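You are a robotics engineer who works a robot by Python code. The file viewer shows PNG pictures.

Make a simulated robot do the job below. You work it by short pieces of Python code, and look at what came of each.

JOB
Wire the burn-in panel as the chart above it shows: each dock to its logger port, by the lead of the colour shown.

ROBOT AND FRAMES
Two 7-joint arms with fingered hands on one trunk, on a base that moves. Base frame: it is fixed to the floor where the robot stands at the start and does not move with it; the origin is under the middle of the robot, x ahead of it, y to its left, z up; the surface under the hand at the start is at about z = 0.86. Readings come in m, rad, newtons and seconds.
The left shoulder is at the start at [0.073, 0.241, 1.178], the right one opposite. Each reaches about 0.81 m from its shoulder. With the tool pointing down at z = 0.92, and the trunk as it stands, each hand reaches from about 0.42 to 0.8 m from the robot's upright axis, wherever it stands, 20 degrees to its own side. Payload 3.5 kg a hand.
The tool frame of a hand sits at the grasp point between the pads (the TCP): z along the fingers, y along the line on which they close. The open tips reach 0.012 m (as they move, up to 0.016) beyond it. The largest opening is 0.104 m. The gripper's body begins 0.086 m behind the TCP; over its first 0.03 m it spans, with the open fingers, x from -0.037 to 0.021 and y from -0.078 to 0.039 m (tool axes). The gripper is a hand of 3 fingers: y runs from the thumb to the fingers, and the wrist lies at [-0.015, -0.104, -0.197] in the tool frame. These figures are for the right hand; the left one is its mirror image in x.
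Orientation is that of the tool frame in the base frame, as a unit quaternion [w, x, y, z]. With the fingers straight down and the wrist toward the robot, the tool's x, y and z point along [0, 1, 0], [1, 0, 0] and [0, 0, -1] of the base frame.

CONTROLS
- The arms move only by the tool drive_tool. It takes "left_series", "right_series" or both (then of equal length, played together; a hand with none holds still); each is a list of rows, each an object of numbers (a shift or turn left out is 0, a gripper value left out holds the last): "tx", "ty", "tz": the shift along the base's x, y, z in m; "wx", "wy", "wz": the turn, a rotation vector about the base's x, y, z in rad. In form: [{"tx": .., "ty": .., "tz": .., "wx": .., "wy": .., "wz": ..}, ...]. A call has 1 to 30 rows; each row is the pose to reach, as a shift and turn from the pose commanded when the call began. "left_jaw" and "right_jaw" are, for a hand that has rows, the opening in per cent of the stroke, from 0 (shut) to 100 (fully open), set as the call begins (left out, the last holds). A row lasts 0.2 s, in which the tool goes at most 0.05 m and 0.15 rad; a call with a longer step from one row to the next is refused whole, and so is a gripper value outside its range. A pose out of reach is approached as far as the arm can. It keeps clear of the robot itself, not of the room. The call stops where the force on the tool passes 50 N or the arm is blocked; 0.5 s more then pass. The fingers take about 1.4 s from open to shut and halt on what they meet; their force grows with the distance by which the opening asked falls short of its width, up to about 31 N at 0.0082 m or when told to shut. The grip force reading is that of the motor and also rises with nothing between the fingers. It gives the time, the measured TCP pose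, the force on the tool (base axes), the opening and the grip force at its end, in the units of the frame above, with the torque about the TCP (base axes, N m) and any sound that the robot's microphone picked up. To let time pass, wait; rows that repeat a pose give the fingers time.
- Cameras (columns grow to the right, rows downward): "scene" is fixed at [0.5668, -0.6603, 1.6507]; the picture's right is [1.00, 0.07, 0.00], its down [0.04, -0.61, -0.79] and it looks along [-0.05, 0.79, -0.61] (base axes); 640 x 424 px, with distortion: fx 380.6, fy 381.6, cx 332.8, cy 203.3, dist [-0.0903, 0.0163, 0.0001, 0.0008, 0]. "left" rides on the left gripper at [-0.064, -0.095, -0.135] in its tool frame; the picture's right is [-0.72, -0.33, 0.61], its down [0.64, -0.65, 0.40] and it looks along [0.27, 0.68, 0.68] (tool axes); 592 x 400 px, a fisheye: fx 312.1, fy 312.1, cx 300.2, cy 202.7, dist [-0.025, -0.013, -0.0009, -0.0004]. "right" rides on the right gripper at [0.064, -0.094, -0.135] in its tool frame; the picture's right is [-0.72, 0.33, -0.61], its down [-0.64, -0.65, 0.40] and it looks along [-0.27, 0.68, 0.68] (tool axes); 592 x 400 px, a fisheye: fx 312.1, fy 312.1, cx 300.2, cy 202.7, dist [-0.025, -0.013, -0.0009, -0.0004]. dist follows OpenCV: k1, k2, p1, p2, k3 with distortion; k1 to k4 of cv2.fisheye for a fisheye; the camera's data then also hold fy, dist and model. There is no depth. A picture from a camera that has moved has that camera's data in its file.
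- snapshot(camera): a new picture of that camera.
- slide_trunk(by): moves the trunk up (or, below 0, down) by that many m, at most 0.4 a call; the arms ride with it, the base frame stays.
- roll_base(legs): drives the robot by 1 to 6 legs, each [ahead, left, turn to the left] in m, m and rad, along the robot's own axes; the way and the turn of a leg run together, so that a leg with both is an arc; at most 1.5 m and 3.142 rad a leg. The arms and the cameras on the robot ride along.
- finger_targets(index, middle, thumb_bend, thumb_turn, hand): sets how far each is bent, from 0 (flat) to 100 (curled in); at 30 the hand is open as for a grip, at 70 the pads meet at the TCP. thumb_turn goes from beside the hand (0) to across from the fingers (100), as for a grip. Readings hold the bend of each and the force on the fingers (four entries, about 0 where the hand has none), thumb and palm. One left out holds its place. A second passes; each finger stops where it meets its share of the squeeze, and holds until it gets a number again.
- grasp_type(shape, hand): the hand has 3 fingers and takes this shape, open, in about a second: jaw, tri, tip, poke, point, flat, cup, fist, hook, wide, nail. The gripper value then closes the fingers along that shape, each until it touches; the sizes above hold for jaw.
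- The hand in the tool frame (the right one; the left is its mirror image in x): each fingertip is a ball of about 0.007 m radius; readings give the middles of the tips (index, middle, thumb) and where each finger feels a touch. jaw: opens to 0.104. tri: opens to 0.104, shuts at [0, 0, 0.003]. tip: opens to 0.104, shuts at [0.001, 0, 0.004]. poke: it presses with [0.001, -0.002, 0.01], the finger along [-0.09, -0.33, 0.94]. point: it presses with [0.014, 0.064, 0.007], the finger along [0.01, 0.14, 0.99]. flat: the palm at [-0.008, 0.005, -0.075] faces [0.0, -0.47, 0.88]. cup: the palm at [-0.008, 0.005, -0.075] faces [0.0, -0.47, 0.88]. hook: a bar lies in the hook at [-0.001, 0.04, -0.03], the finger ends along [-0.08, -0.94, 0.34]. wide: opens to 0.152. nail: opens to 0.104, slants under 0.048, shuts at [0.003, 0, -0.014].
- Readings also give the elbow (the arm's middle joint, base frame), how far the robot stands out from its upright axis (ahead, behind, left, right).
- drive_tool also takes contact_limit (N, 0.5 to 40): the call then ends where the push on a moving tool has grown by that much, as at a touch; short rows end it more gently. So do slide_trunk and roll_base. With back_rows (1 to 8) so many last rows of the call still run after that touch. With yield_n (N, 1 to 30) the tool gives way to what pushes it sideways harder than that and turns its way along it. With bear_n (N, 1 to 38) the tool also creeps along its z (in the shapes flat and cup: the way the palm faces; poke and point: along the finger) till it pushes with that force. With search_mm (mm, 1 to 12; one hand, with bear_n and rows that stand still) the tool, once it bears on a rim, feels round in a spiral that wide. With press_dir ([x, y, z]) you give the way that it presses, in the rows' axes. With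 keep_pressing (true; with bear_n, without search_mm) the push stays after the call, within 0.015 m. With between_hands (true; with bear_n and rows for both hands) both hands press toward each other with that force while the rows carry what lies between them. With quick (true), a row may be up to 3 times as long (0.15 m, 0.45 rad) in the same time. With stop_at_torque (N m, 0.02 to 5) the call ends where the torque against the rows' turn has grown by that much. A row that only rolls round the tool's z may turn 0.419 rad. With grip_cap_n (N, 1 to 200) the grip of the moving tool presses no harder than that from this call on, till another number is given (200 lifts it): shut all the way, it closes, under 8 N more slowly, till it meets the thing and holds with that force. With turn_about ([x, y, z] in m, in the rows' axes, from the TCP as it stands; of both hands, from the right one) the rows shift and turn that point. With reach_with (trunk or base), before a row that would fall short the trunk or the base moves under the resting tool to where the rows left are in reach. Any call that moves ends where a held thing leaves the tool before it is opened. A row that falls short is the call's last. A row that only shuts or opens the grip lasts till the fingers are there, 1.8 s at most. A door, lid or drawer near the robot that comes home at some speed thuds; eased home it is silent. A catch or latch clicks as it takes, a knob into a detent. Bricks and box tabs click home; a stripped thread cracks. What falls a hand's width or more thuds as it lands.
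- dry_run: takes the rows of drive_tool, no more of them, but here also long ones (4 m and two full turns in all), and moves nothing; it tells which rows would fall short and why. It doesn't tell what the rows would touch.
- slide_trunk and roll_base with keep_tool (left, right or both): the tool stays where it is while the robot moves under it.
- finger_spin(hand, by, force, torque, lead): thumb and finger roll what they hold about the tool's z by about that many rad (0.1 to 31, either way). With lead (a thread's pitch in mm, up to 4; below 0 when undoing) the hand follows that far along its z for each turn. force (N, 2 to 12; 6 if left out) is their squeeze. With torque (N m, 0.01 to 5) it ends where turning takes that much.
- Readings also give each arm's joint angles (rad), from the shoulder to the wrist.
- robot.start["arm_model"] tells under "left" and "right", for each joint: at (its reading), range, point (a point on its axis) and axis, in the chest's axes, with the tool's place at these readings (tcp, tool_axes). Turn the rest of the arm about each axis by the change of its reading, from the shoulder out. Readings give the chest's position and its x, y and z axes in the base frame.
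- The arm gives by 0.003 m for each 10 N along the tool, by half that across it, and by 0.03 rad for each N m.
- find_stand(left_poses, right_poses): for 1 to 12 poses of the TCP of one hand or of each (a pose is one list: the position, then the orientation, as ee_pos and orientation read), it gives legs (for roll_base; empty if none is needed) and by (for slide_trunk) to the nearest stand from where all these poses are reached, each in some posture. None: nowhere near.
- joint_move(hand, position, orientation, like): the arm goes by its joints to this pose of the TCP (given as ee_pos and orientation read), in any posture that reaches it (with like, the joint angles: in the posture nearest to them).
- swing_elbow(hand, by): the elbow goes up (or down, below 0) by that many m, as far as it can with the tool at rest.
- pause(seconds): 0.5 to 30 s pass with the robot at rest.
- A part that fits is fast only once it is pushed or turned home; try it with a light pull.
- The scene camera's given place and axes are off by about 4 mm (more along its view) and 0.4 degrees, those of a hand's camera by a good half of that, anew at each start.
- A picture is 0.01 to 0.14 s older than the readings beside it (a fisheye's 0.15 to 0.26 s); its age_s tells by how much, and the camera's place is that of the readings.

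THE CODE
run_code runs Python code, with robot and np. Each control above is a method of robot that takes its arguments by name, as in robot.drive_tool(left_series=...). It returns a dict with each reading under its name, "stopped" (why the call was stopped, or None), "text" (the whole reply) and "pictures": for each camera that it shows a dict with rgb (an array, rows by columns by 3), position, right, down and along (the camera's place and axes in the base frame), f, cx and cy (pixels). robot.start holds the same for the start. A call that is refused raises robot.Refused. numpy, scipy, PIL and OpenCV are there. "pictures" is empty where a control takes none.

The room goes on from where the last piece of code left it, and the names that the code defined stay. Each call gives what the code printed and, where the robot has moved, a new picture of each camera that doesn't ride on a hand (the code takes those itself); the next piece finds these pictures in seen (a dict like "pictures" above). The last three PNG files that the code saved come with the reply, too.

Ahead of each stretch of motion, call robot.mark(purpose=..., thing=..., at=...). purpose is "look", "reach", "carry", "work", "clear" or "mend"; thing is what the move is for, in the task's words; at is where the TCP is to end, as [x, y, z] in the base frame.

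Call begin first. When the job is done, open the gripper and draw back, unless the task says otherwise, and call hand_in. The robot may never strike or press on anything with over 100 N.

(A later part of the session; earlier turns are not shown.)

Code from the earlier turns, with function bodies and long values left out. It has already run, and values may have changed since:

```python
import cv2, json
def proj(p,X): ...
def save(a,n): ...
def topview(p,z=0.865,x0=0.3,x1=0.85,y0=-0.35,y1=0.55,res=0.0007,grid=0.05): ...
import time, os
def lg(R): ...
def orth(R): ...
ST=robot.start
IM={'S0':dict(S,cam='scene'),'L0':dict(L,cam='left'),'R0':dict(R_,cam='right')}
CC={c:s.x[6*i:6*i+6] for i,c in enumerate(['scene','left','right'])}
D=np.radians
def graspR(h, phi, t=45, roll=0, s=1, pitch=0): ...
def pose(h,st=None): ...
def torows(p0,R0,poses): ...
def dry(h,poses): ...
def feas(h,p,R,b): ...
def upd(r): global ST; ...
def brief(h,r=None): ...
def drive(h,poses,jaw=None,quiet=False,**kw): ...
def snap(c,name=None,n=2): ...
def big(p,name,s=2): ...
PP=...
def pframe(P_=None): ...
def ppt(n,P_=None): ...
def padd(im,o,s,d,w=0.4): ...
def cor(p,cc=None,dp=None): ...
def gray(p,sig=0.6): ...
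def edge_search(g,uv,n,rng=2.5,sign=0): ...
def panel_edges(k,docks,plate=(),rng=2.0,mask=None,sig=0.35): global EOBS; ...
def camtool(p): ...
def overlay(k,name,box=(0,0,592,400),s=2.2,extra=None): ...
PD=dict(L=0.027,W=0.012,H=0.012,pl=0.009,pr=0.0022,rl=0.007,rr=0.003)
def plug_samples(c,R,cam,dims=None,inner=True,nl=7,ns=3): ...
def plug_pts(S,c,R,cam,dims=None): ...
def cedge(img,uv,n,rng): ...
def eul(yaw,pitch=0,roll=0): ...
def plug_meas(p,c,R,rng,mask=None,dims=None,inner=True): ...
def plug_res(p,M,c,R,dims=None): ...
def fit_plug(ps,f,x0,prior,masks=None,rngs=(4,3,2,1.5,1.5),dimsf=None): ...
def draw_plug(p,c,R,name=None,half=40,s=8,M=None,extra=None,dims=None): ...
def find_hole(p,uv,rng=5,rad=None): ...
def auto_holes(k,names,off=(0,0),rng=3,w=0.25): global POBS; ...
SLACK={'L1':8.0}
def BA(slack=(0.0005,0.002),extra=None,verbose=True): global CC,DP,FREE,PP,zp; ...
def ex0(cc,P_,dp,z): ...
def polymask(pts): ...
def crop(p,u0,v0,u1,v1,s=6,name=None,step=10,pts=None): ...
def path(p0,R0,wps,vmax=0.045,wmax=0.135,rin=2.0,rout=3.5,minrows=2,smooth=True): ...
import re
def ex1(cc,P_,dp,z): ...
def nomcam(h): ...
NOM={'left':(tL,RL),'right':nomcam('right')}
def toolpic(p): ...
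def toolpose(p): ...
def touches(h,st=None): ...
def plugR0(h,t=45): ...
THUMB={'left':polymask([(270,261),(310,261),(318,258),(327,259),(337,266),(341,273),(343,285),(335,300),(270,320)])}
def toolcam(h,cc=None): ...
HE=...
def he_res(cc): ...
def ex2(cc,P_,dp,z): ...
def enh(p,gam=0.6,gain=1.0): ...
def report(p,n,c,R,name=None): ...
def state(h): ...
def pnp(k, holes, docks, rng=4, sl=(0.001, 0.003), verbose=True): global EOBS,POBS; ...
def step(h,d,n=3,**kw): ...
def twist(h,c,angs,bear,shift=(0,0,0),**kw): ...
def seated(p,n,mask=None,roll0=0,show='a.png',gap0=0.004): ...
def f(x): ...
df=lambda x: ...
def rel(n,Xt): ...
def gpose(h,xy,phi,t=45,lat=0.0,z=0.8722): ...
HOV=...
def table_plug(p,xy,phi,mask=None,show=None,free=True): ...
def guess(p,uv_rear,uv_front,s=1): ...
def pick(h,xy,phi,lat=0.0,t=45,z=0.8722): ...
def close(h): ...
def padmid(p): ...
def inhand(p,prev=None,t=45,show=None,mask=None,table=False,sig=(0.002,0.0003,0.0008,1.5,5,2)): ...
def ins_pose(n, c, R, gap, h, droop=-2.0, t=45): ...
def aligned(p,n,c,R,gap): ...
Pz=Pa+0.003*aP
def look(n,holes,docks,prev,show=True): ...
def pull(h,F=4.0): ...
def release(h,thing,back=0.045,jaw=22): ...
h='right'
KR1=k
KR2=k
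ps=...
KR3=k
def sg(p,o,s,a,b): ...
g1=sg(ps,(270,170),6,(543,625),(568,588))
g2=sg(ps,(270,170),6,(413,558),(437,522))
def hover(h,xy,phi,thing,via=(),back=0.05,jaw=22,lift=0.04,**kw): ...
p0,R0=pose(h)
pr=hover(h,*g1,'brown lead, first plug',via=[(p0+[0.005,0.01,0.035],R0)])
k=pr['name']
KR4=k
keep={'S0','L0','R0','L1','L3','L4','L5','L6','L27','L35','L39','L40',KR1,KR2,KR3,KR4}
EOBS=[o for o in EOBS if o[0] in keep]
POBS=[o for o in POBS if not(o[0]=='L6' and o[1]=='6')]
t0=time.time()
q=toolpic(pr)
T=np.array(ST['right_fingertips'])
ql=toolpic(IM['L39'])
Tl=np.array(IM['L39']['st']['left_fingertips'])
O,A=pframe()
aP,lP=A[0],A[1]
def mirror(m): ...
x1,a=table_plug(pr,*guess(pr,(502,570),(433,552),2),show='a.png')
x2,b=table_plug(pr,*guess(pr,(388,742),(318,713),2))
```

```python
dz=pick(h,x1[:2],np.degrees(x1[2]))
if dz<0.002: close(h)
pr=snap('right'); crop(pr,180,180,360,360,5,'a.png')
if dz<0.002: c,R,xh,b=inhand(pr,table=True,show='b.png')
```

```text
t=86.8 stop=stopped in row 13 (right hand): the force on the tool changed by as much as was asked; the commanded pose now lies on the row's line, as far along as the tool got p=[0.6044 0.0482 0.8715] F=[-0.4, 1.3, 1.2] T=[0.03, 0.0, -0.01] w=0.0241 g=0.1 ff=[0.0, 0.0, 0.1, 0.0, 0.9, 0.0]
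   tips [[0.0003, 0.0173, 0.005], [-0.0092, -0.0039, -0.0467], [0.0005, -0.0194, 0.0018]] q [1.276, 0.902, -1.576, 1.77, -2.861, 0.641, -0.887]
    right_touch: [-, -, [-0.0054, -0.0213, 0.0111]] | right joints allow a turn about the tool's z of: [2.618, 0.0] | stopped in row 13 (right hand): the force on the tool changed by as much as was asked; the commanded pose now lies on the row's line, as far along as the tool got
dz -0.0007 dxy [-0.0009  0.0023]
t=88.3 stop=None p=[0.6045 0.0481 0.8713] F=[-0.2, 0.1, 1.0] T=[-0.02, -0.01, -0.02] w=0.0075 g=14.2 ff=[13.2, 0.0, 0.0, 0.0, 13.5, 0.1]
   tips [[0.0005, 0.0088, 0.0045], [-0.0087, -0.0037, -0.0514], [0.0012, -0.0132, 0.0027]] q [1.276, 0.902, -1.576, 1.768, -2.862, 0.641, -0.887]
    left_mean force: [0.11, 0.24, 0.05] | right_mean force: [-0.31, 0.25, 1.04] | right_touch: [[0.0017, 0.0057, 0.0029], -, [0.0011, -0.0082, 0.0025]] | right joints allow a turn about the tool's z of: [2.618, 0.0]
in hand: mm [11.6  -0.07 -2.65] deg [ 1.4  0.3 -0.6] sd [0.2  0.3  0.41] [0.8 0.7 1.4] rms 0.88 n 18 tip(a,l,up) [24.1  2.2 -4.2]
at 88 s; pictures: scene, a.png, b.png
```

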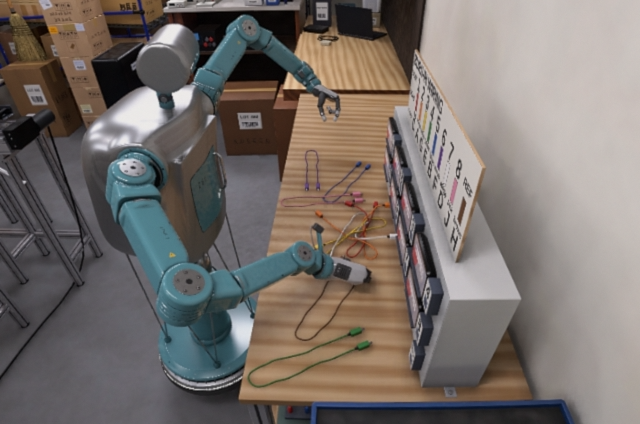

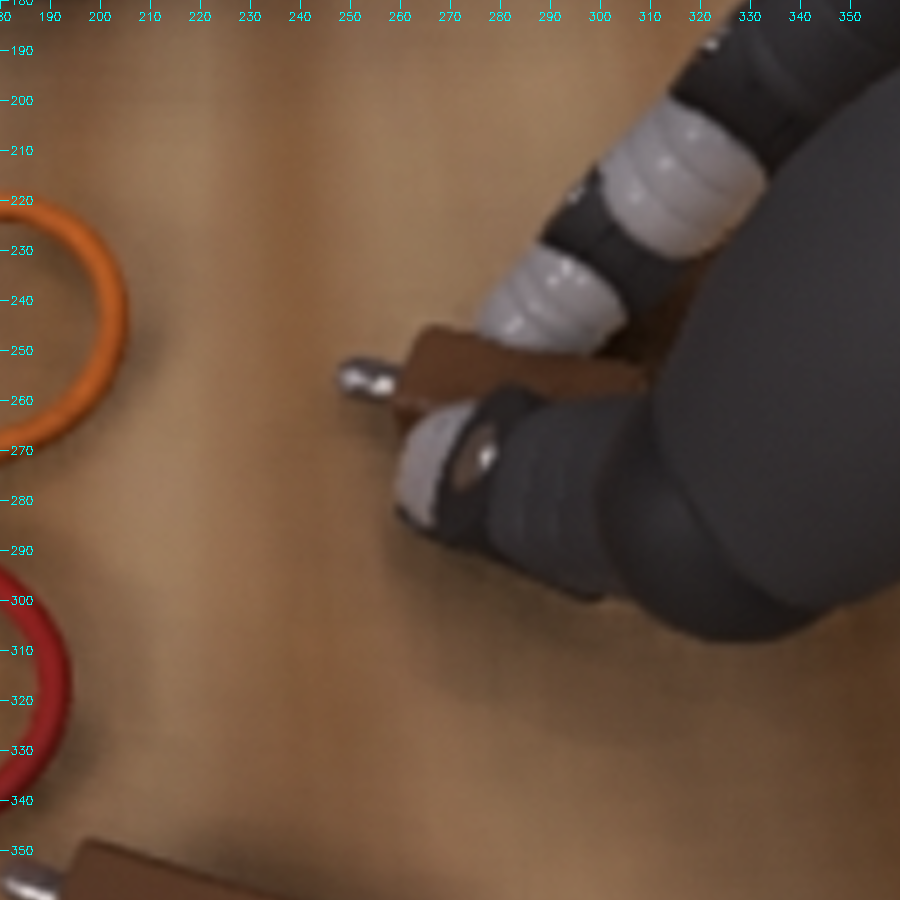

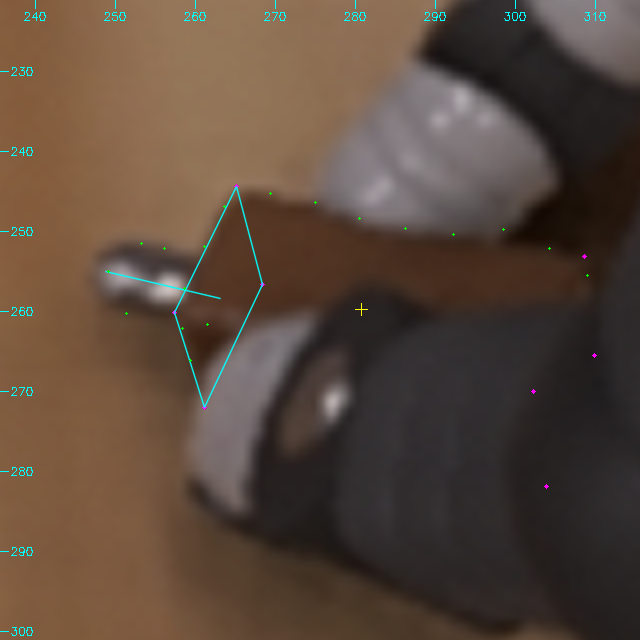

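```python
BEL={'left':None,'right':None}
def cur(h): return BEL[h] if BEL[h] is not None else pose(h)
def drive(h,poses,jaw=None,quiet=False,**kw):
    while poses:
        p0,R0=cur(h); part=poses[:30]; poses=poses[30:]
        a={h+'_series':torows(p0,R0,part)}
        if jaw is not None: a[h+'_jaw']=jaw
        r=upd(robot.drive_tool(**a,**kw))
        BEL[h]=None if (r['stopped'] or 'bear_n' in kw or np.linalg.norm(pose(h)[0]-part[-1][0])>0.008) else part[-1]
        if r['stopped']: break
    if not quiet: brief(h)
    return r
def dry(h,poses,verbose=True):
    p0,R0=cur(h)
    if len(poses)>30:
        idx=np.unique(np.round(np.linspace(0,len(poses)-1,30)).astype(int)); poses=[poses[i] for i in idx]
    r=robot.dry_run(**{h+'_series':torows(p0,R0,poses)})
    if verbose: print(r['text'].split('\n')[0])
    return r
def pick(h,xy,phi,lat=0.0,t=45,z=0.8720,along=-0.0007):
    G,Rg=gpose(h,xy,phi,t,lat,z); G=G+along*np.array([np.cos(D(phi)),np.sin(D(phi)),0]); p0,R0=cur(h)
    pa=path(p0,R0,[(G+[0,0,0.007]-0.004*Rg[:,2]*[1,1,0],Rg)],vmax=0.005,wmax=0.04,rin=0,rout=0)+[(G+[0,0,0.003],Rg),(G+[0,0,0.001],Rg),(G-[0,0,0.0005],Rg),(G-[0,0,0.0013],Rg)]
    drive(h,pa,contact_limit=2.5)
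    dz=pose(h)[0][2]-z; print('dz',round(dz,4),'dxy',(pose(h)[0]-G)[:2])
    return dz
def hover(h,xy,phi,thing,via=(),back=0.05,jaw=22,**kw):
    G,Rg=gpose(h,xy,phi); Hv=G-back*Rg[:,2]; p0,R0=cur(h)
    pa=path(p0,R0,list(via)+[(Hv,Rg)],**kw); print('rows',len(pa)); r=dry(h,pa+[(G,Rg)])
    if 'every row' not in r['text']: return None
    robot.mark(purpose='reach',thing=thing,at=G.tolist()); drive(h,pa,jaw=jaw); return snap(h)
def carry(h,n,c,R,thing,via=(),lift=0.025,vmax=0.03,gap=0.012,force=False,droop=-3.0):
    Pi,Ri=ins_pose(n,c,R,gap,h,droop=droop); p0,R0=cur(h)
    pa=path(p0,R0,([(p0+[0,0,lift],R0)] if lift else [])+list(via)+[(Pi-0.02*aP+[0,0,0.005],Ri),(Pi,Ri)],vmax=vmax); print('rows',len(pa))
    r=dry(h,pa+[ins_pose(n,c,R,-0.014,h,droop=droop)])
    if 'every row' not in r['text'] and not force: return None
    robot.mark(purpose='carry',thing=thing,at=Pi.tolist()); drive(h,pa); return snap(h)
pr=carry(h,'H',c,R,'brown plug to logger port H')
if pr:
    k=pr['name']; pnp(k,list('GHJ')+['7'],['7']); c,R,xi,b=inhand(pr,xh); e,a,tp,tR=report(pr,'H',c,R,'b.png'); overlay(k,'a.png')
```

```text
rows 14
every row is in reach
t=91.4 stop=None p=[ 0.6868 -0.0414  0.9064] F=[0.2, 0.0, -0.5] T=[0.05, 0.06, -0.03] w=0.0075 g=14.2 ff=[13.7, 0.0, 0.1, 0.1, 13.7, 0.1]
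   tips [[0.0005, 0.0088, 0.0045], [-0.0094, -0.0022, -0.0589], [0.0012, -0.0132, 0.0027]] q [1.517, 0.483, -1.7, 1.335, -2.62, 1.515, -0.3]
    right_touch: [[0.0011, 0.005, 0.0034], -, [0.0014, -0.008, 0.0029]] | right joints allow a turn about the tool's z of: [4.712, -0.873]
pnp R52 holes [('G', [0.1, -0.0]), ('H', [-0.1, 0.7]), ('J', [0.1, -0.2]), ('7', [-1.0, 2.3])] edges 17 rms 0.75 slack [ 0.4  0.1  0.5  0.7 -0.3 -0.4]
in hand: mm [11.1  -0.09 -2.75] deg [ 2.3 -1.3 -0.3] sd [0.18 0.25 0.37] [1.  1.4 1.6] rms 0.78 n 19 tip(a,l,up) [23.8  2.6 -4. ]
tip - socket (a,l,up) mm [-10.83   0.62   0.73] yaw,elev deg [ 0.6 -1.5] | vision tool - reading mm [-0.1  1.1 -0.5]
at 92 s; pictures: scene, b.png, a.png
```

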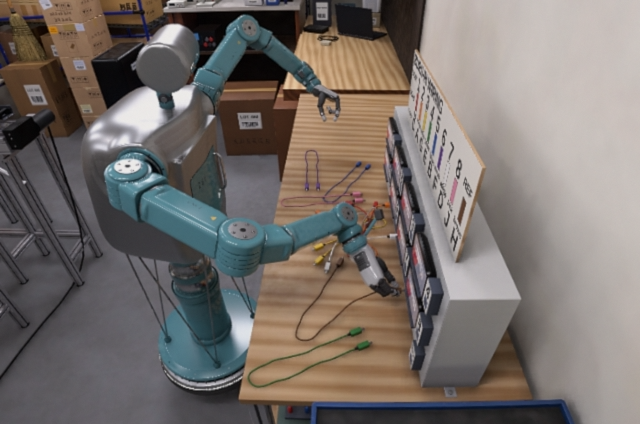

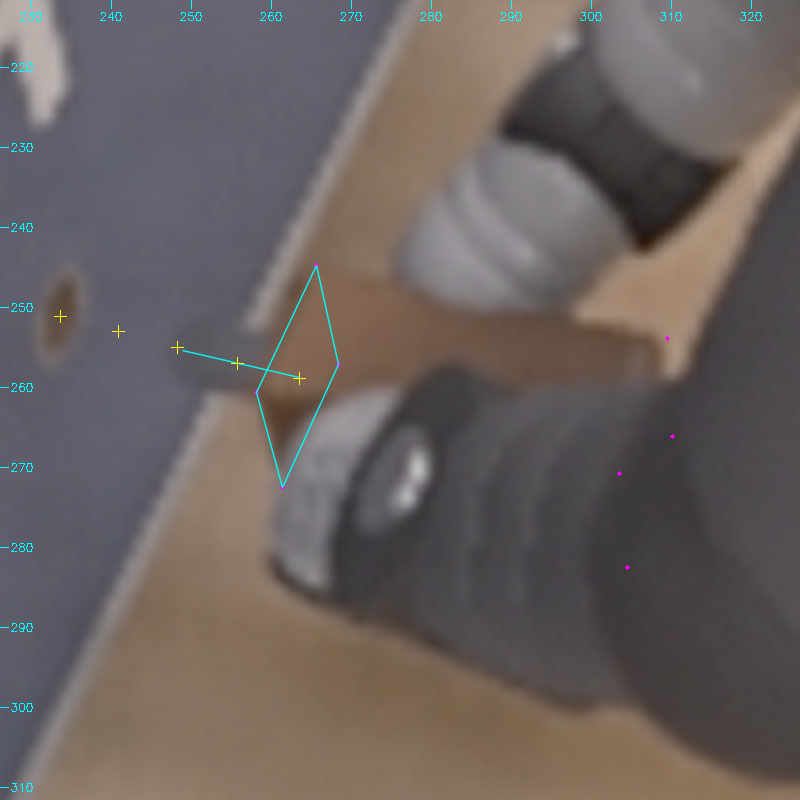

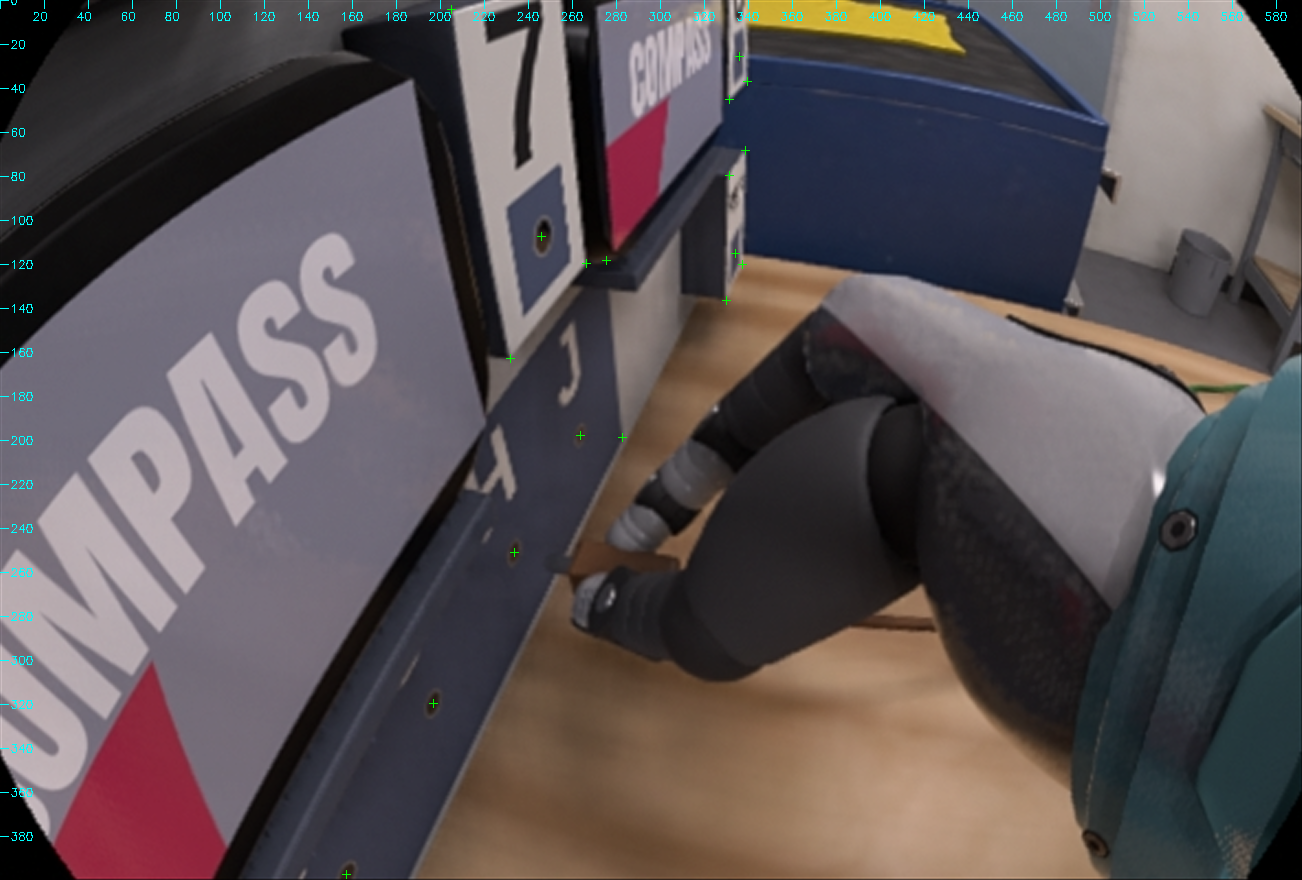

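```python
def aligned(p,n,c,R,gap):
    h=p['cam']; O,A=pframe(); tp,tR=toolpose(cor(p)); p0,R0=cur(h)
    tipT=c+R[:,0]*PD['pl']; dR=A.T@(tR@R).T
    dp=(ppt(n)-A[0]*gap-dR@tR@tipT)-tp
    return p0+dp,dR@R0
DONE={}
def insert(p,n,c,R,thing,lim=14,adj=(0,0,0)):
    global Pz
    h=p['cam']; Pa,Ra=aligned(p,n,c,R,0.003); Pa=Pa+np.array(adj)@A; p0,R0=cur(h); Pz=Pa+0.003*aP+(pose(h)[0]-p0)
    robot.mark(purpose='work',thing=thing,at=(Pz+0.0095*aP).tolist())
    pa=path(p0,R0,[(Pa,Ra)],vmax=0.003,wmax=0.02,rin=0,rout=0)+[(Pa+aP*0.002*i,Ra) for i in range(1,13)]
    r=drive(h,pa,contact_limit=lim); d=(pose(h)[0]-Pz)@A.T; ok='snap' in r['text']
    print('depth,l,up mm',np.round(d*1e3,1),'SNAP' if ok else 'no snap'); return ok,d
def pull(h,F=4.0):
    f=-(np.array(ST[h+'_contact_force'])@aP); d=(max(f,0)+F)/2000.
    m0=pose(h)[0]; p0,R0=cur(h); r=drive(h,[(p0-aP*d*0.5,R0),(p0-aP*d,R0),(p0-aP*d,R0)],quiet=True); BEL[h]=None
    f=np.array(ST[h+'_contact_force'])@aP
    print('pull: cmd %.1f mm, moved %.1f mm, force along %.1f N'%(d*1e3,(m0-pose(h)[0])@aP*1e3,f),r['stopped'],re.findall('heard.*',r['text'])); return f
def release(h,thing,back=0.045,jaw=22):
    p0,R0=cur(h); tgt=p0-back*R0[:,2]
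    robot.mark(purpose='clear',thing=thing,at=tgt.tolist())
    pa=[(p0+aP*0.001,R0),(p0+aP*0.001,R0)]+path(p0+aP*0.001,R0,[(tgt,R0)],vmax=0.015,rin=2,rout=2)
    drive(h,pa,jaw=jaw)
def finish(h,n,thing,holes,docks):
    f=pull(h)
    if f<1.5: print('weak pull reading'); return None
    release(h,thing); p=snap(h); pnp(p['name'],holes,docks,rng=5,sl=(0.002,0.005)); x,b=seated(p,n,HOV[h],0,gap0=0.001,show='a.png'); big(p,'b.png'); DONE[n]=x; return p
ok,d=insert(pr,'H',c,R,'brown plug into logger port H')
if ok: pr=finish(h,'H','brown plug in port H',list('FGJ')+['7'],['7'])
else: pr,c2,R2,x2,e=look('H',list('GJ'),['7'],xi)
```

```text
t=94.5 stop=stopped in row 12 (right hand): the force on the tool changed by as much as was asked; the commanded pose now lies on the row's line, as far along as the tool got p=[ 0.7019 -0.0416  0.9044] F=[-7.6, 0.9, 2.7] T=[0.02, 0.04, 0.02] w=0.0068 g=31.0 ff=[29.5, 0.1, 0.1, 0.1, 31.1, 0.0]
   tips [[0.0017, 0.0075, 0.0042], [-0.0084, -0.0024, -0.0591], [-0.001, -0.0109, 0.0021]] q [1.508, 0.435, -1.702, 1.23, -2.635, 1.471, -0.307]
    right_touch: [[0.0008, 0.0059, 0.0033], -, [-0.0012, -0.007, 0.0018]] | right joints allow a turn about the tool's z of: [4.712, -0.873] | stopped in row 12 (right hand): the force on the tool changed by as much as was asked; the commanded pose now lies on the row's line, as far along as the tool got
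depth,l,up mm [ 4.4 -0.7 -0.7] no snap
pnp R53 holes [('G', [0.1, 0.0])] edges 17 rms 0.45 slack [-0.7  0.5  0.  -1.  -1.6 -0.5]
in hand: mm [10.28 -0.27 -1.87] deg [ 6.3  2.3 -0.4] sd [0.2  0.33 0.43] [1.3 1.6 3. ] rms 0.98 n 17 tip(a,l,up) [21.7  3.1 -4.6]
tip - socket (a,l,up) mm [ 2.48 -0.56 -1.5 ] yaw,elev deg [ 3.9 -3.9] | vision tool - reading mm [ 0.2  0.8 -0.6]
at 94 s; pictures: scene, a.png
```

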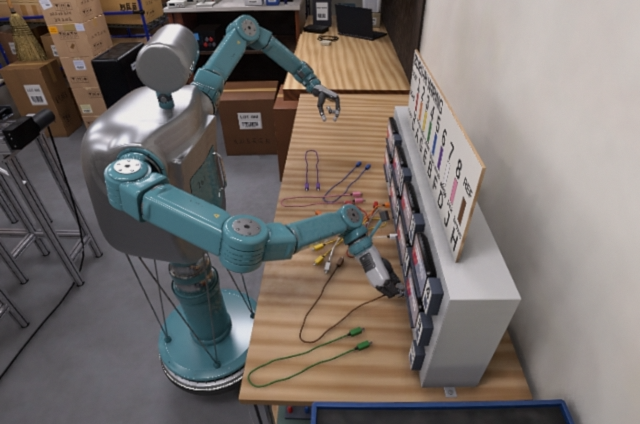

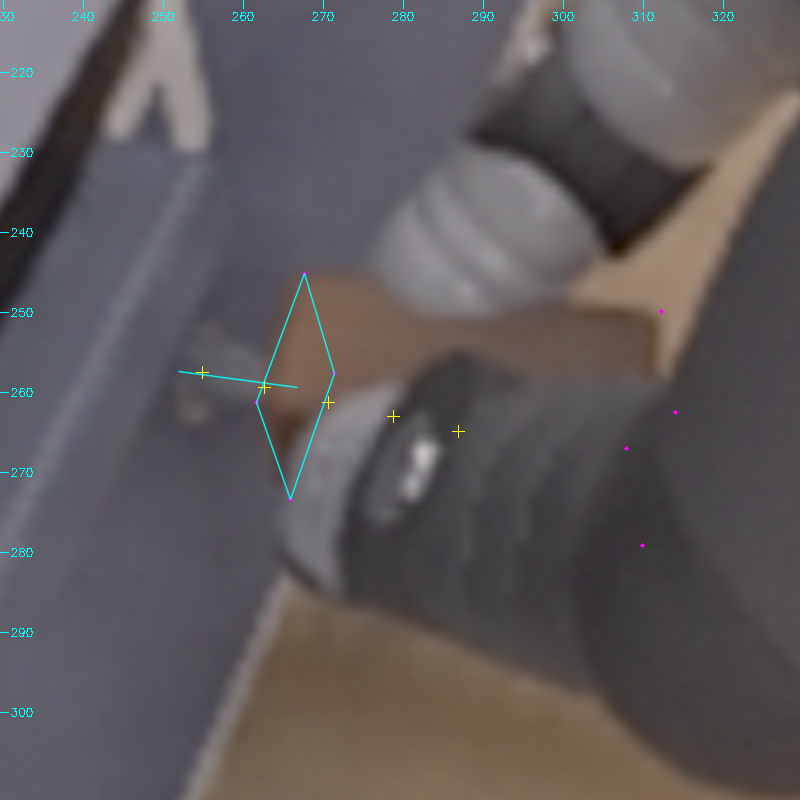

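```python
def bear(h,F,sh=(0,0,0),n=6):
    p0,R0=cur(h); d=np.array(sh)@A
    r=drive(h,[(p0+d*min(i,2)/2,R0) for i in range(1,n+1)],bear_n=F,press_dir=aP.tolist())
    d=(pose(h)[0]-Pz)@A.T; ok='snap' in r['text']; print('depth,l,up mm',np.round(d*1e3,1),'F',np.round(A@np.array(ST[h+'_contact_force']),1),'SNAP' if ok else 'no snap'); return ok,d
ok,d=bear(h,16,(0,0.0012,0.0014))
if ok: pr=finish(h,'H','brown plug in port H',list('FGJ')+['7'],['7'])
else: pr,c2,R2,x2,e=look('H',list('GJ'),['7'],x2)
```

```text
t=95.8 stop=None p=[ 0.7033 -0.0409  0.9053] F=[-14.4, -2.3, 1.4] T=[0.01, 0.06, -0.02] w=0.0069 g=31.2 ff=[30.3, 0.0, 0.1, 0.1, 30.9, 0.0]
   tips [[0.002, 0.0091, 0.0032], [-0.0084, -0.0024, -0.0591], [-0.001, -0.0109, 0.0021]] q [1.508, 0.424, -1.702, 1.215, -2.635, 1.471, -0.307]
    left_mean force: [0.15, 0.25, 0.1] | right_mean force: [-13.67, -1.87, 1.35] | right_touch: [[0.0008, 0.0068, 0.0031], -, [-0.0005, -0.0061, 0.0016]] | right joints allow a turn about the tool's z of: [4.712, -0.873]
depth,l,up mm [ 5.8 -0.1  0.2] F [-14.5  -1.4   1.4] no snap
pnp R54 holes [('G', [0.1, -0.0])] edges 17 rms 0.40 slack [-0.9  0.6  1.2 -0.1 -0.9 -0.1]
in hand: mm [ 9.92 -0.03 -2.64] deg [ 7.6  4.3 -1. ] sd [0.21 0.34 0.44] [1.6 2.1 3.1] rms 0.88 n 15 tip(a,l,up) [21.   2.8 -5.6]
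tip - socket (a,l,up) mm [ 3.17 -0.08 -0.79] yaw,elev deg [ 5.  -5.7] | vision tool - reading mm [0.1 1.  0.1]
at 96 s; pictures: scene, a.png
```

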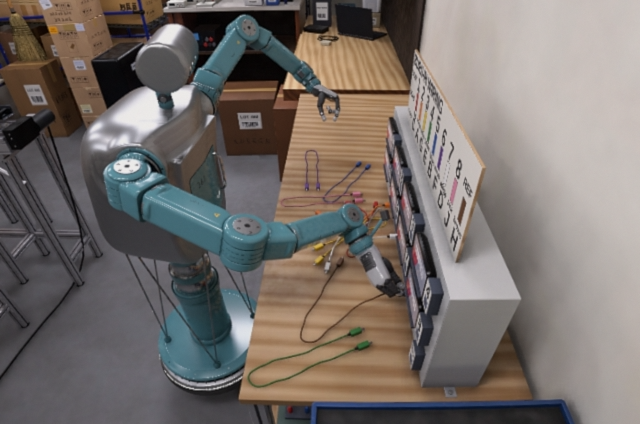

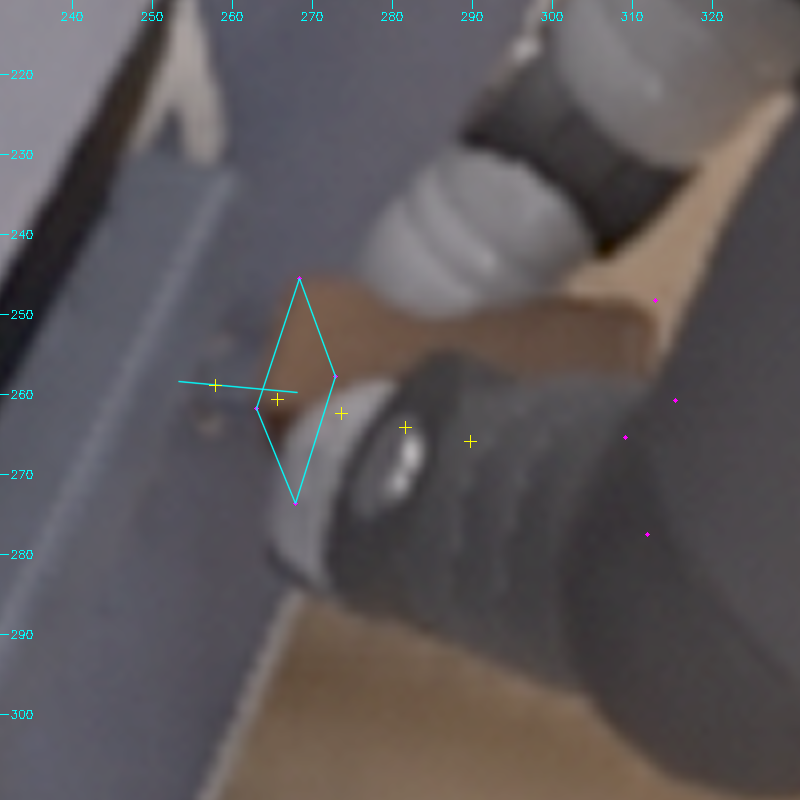

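```python
def square(h,p,c,R,F=12,gain=1.0,n=7):
    tp,tR=toolpose(cor(p)); w=lg(A.T@(tR@R).T)*gain; p0,R0=cur(h); ta=R0@(c+R[:,0]*0.007)
    print('turn deg',np.round(np.degrees(A@w),1))
    rows=[dict(wx=float(w[0]*f),wy=float(w[1]*f),wz=float(w[2]*f)) for f in [min(i,3)/3 for i in range(1,n+1)]]
    r=upd(robot.drive_tool(**{h+'_series':rows},turn_about=ta.tolist(),bear_n=F,press_dir=aP.tolist())); BEL[h]=None; brief(h)
    d=(pose(h)[0]-Pz)@A.T; ok='snap' in r['text']; print('depth,l,up mm',np.round(d*1e3,1),'F',np.round(A@np.array(ST[h+'_contact_force']),1),'SNAP' if ok else 'no snap'); return ok,d
ok,d=square(h,pr,c2,R2)
if ok: pr=finish(h,'H','brown plug in port H',list('FGJ')+['7'],['7'])
else: pr,c2,R2,x2,e=look('H',list('GJ'),['7'],x2)
```

```text
turn deg [ 1.1 -5.7 -5. ]
t=97.4 stop=None p=[ 0.7038 -0.0369  0.9015] F=[-10.3, 0.6, 0.0] T=[-0.04, 0.06, 0.03] w=0.0069 g=31.2 ff=[29.3, 0.1, 0.0, 0.0, 29.2, 0.0]
   tips [[0.0017, 0.008, 0.0039], [-0.0084, -0.0024, -0.0591], [0.0018, -0.011, 0.0028]] q [1.478, 0.391, -1.695, 1.19, -2.693, 1.503, -0.164]
    left_mean force: [0.06, -0.01, 0.13] | right_mean force: [-10.15, -0.18, 0.01] | right_touch: [[0.0011, 0.0056, 0.0035], -, [0.0013, -0.0071, 0.0019]] | right joints allow a turn about the tool's z of: [4.712, -0.873]
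depth,l,up mm [ 6.6  3.8 -3.6] F [-10.2   1.2   0. ] no snap
pnp R55 holes [('G', [0.2, -0.1])] edges 17 rms 0.55 slack [-1.  -1.1  1.4  2.3 -0.6 -2. ]
in hand: mm [ 9.77 -0.17 -1.7 ] deg [ 7.9 -3.7  2.9] sd [0.16 0.35 0.42] [1.4 1.8 2.2] rms 1.06 n 14 tip(a,l,up) [22.4  3.7 -1.6]
tip - socket (a,l,up) mm [6.49 2.1  2.76] yaw,elev deg [0.5 7.7] | vision tool - reading mm [1.  0.2 1.2]
at 97 s; pictures: scene, a.png
```

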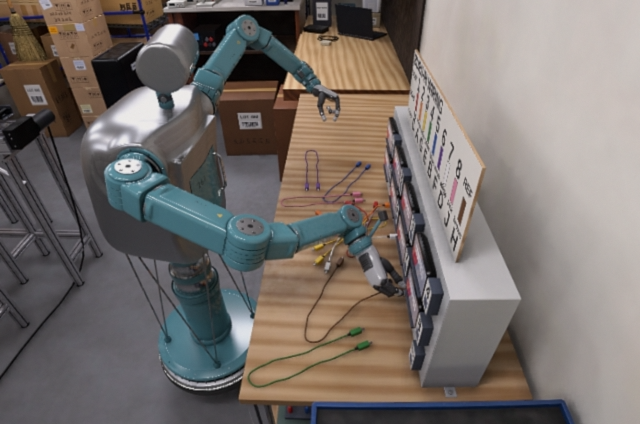

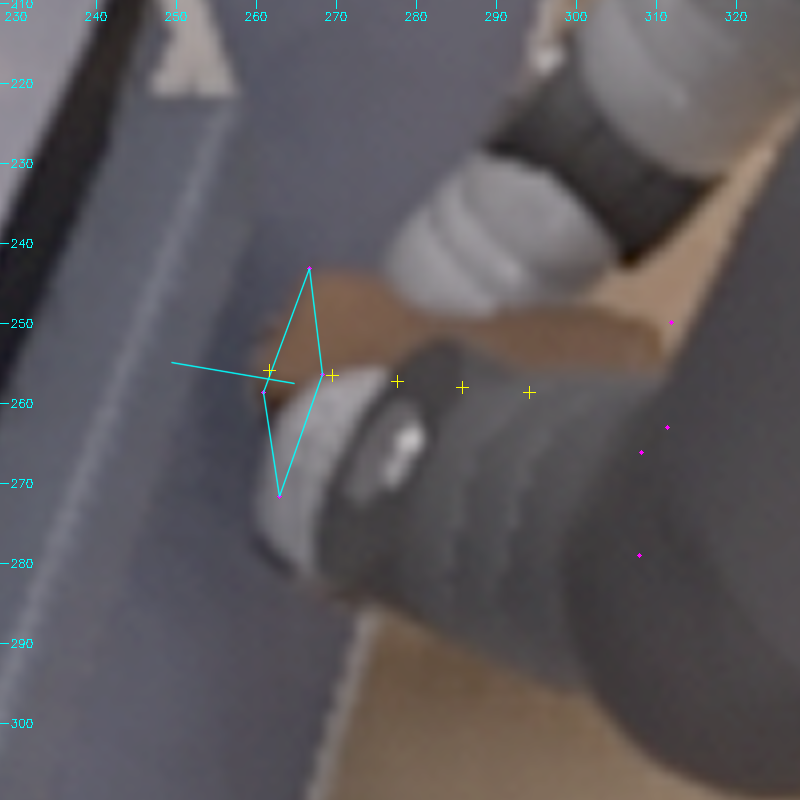

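```python
def inhole(p,n,prev,show='a.png'):
    h=p['cam']; q=toolpic(p); R0=plugR0(h); mid=padmid(p); tp,tR=toolpose(cor(p)); O,A=pframe()
    def f(x):
        R=R0@eul(*x[3:6]); return mid+R@x[:3],R
    xp=np.array(prev,float); sg=np.r_[0.002,0.0004,0.0008,D(np.array([6,8,3]))]
    def geo(x):
        c,R=f(x); cw=A@(tp+tR@c-ppt(n)); a=A@tR@R[:,0]; return cw,a,cw-a*cw[0]/a[0]
    pr=lambda x:np.r_[(x-xp)/sg,geo(x)[2][1:]/0.0005]
    x,sd,rms,Ms=fit_plug([q],f,xp,pr,masks=[THUMB[h]],rngs=(6,4,3,2,1.5,1.5))
    cw,a,m=geo(x); c,R=f(x)
    print('in hole: gap %.1f mm, at mouth'%(-cw[0]*1e3),np.round(m[1:]*1e3,1),'yaw,elev',np.round(np.degrees(a[1:]),1),'in hand',np.round(x[:3]*1e3,1),np.round(np.degrees(x[3:]),1),'rms %.2f'%rms)
    if show: draw_plug(enh(cor(p)),tp+tR@c,tR@R,show,half=50,s=8,extra=[ppt(n)-A[0]*k for k in(0,0.005,0.01,0.015,0.02)],M=Ms[0])
    return c,R,x,a,-cw[0]
for kk in ['R53','R54','R55']: c2,R2,x2,a,gap=inhole(IM[kk],'H',xi)
```

```text
in hole: gap 7.0 mm, at mouth [ 0.1 -0.3] yaw,elev [ 6.4 -0.8] in hand [10.2 -0.2 -1.8] [ 8.8 -0.8 -0.3] rms 0.97
in hole: gap 6.2 mm, at mouth [-0.  -0.1] yaw,elev [ 5.8 -4.6] in hand [ 9.9  0.  -2.6] [ 8.5  3.2 -0.1] rms 0.85
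in hole: gap 2.6 mm, at mouth [ 0.3 -0.3] yaw,elev [-5.7 -0.7] in hand [10.4 -0.4 -2. ] [1.4 4.6 0.1] rms 0.90
at 97 s; pictures: a.png
```

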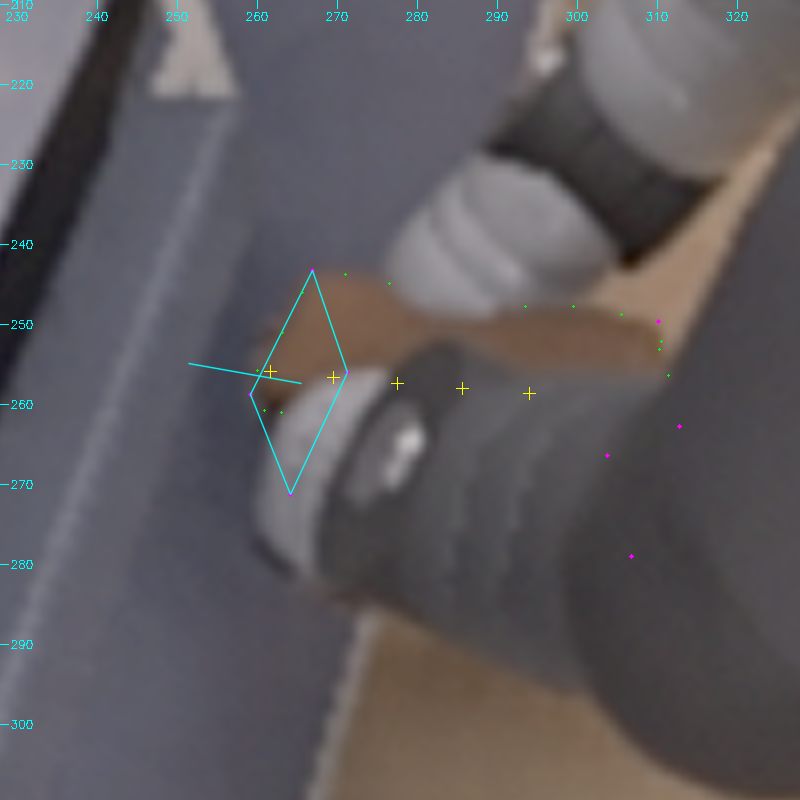

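```python
ok,d=bear(h,15,(0,-0.0013,0.0))
if ok: pr=finish(h,'H','brown plug in port H',list('FGJ')+['7'],['7'])
else: pr=snap(h); pnp(pr['name'],list('GJ'),['7']); c2,R2,x2,a,gap=inhole(pr,'H',x2)
```

```text
t=98.8 stop=None p=[ 0.7069 -0.037   0.9041] F=[-14.0, 0.6, 1.0] T=[0.02, 0.06, 0.05] w=0.0066 g=31.3 ff=[29.8, 0.1, 0.1, 0.0, 31.2, 0.0]
   tips [[0.0017, 0.008, 0.0039], [-0.0084, -0.0024, -0.0591], [0.0018, -0.011, 0.0028]] q [1.478, 0.386, -1.695, 1.175, -2.691, 1.494, -0.171]
    left_mean force: [0.0, -0.36, -0.07] | right_mean force: [-12.92, 1.3, 1.16] | right_touch: [[0.0015, 0.0059, 0.0028], -, [0.0021, -0.0071, 0.0014]] | right joints allow a turn about the tool's z of: [4.712, -0.873] | heard: snap
depth,l,up mm [ 9.6  3.5 -1. ] F [-13.9   1.4   1. ] SNAP
pull: cmd 9.0 mm, moved 2.0 mm, force along 3.7 N None []
t=101.6 stop=None p=[ 0.6704 -0.0384  0.9331] F=[0.0, 0.4, -0.5] T=[0.02, 0.01, 0.02] w=0.0236 g=0.0 ff=[0.0, 0.0, 0.0, 0.0, 0.0, 0.1]
   tips [[0.0003, 0.0193, 0.0032], [-0.0089, -0.0045, -0.0476], [0.0006, -0.0203, 0.0036]] q [1.607, 0.492, -1.822, 1.463, -2.588, 1.613, -0.047]
    right joints allow a turn about the tool's z of: [4.538, -0.873]
pnp R56 holes [('G', [0.1, -0.5]), ('J', [-0.1, 0.3]), ('7', [-0.3, 0.3])] edges 20 rms 0.49 slack [ 0.3  0.6  0.6 -2.5 -1.4 -0.6]
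seated H gap,l,up mm [ 1.57  0.08 -0.19] deg [ 1.5  1.1 -2.3] sd [0.33 0.23 0.34] [1.1 1.6 1. ] rms 0.67
at 102 s; pictures: scene, a.png, b.png
```

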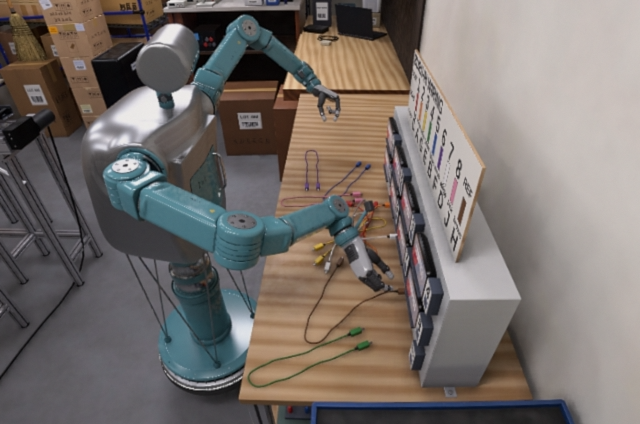

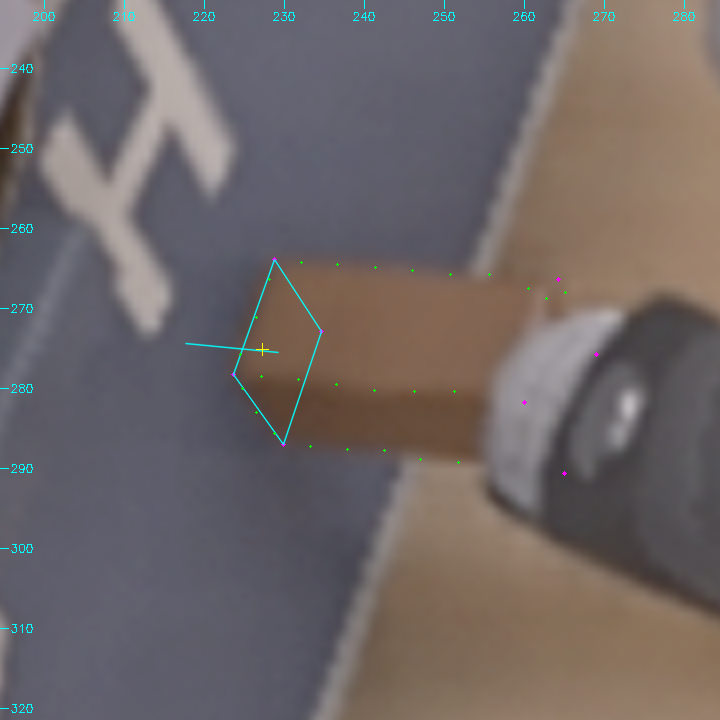

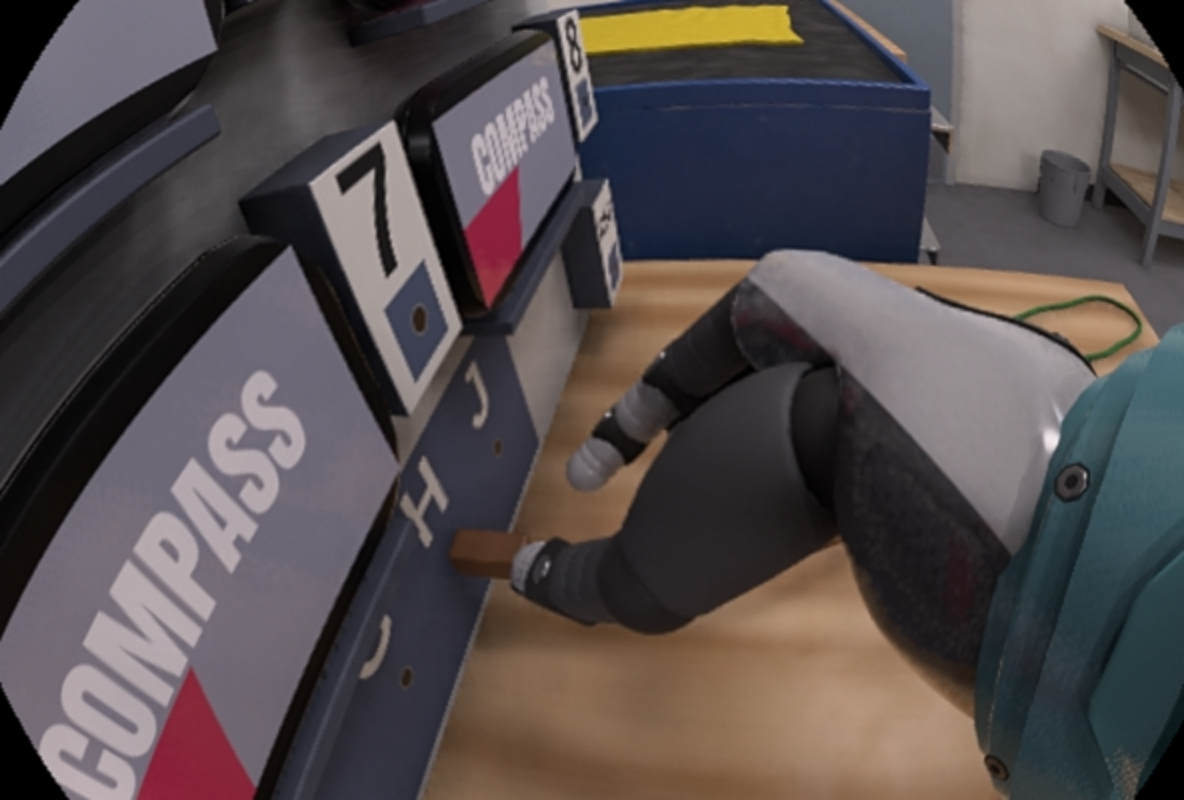

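```python
ps=snap('scene'); save(topview(cor(ps),z=0.867,x0=0.35,x1=0.75,y0=-0.3,y1=0.45,res=0.0006),'b.png')
p0,R0=cur(h)
pr=hover(h,(0.5433,0.0867),68.5,'brown lead, second plug',via=[(np.array([0.60,-0.005,0.95]),graspR(h,35))])
if pr:
    big(pr,'a.png'); k=pr['name']; pnp(k,list('CEFG')+['6','7'],['6','7'],rng=6,sl=(0.003,0.006))
    x1,a=table_plug(pr,(0.5433,0.0867),68.5,show='c.png')
```

```text
rows 13
every row is in reach
t=104.7 stop=None p=[0.5294 0.0503 0.9069] F=[-0.9, -0.9, 0.5] T=[-0.02, -0.02, -0.01] w=0.0235 g=0.0 ff=[0.1, 0.0, 0.0, 0.0, 0.0, 0.1]
   tips [[-0.0004, 0.0176, 0.0031], [-0.0085, -0.0041, -0.0477], [0.0006, -0.0203, 0.0036]] q [1.244, 1.096, -1.529, 2.114, -2.862, 0.737, -0.93]
    right joints allow a turn about the tool's z of: [6.283, 0.0]
pnp R58 holes [('C', [0.1, -0.0]), ('E', [-0.0, -0.0]), ('F', [-0.0, 0.1]), ('G', [0.1, -0.0]), ('6', [0.2, 0.1]), ('7', [-0.2, 0.1])] edges 35 rms 0.26 slack [ 0.2  0.2 -1.1 -0.2  0.5  1.4]
plug centre [0.5426 0.0844] phi,roll,pitch [68.1 -1.9  0.2] rms 0.93 n 29
at 105 s; pictures: scene, b.png, a.png, c.png
```

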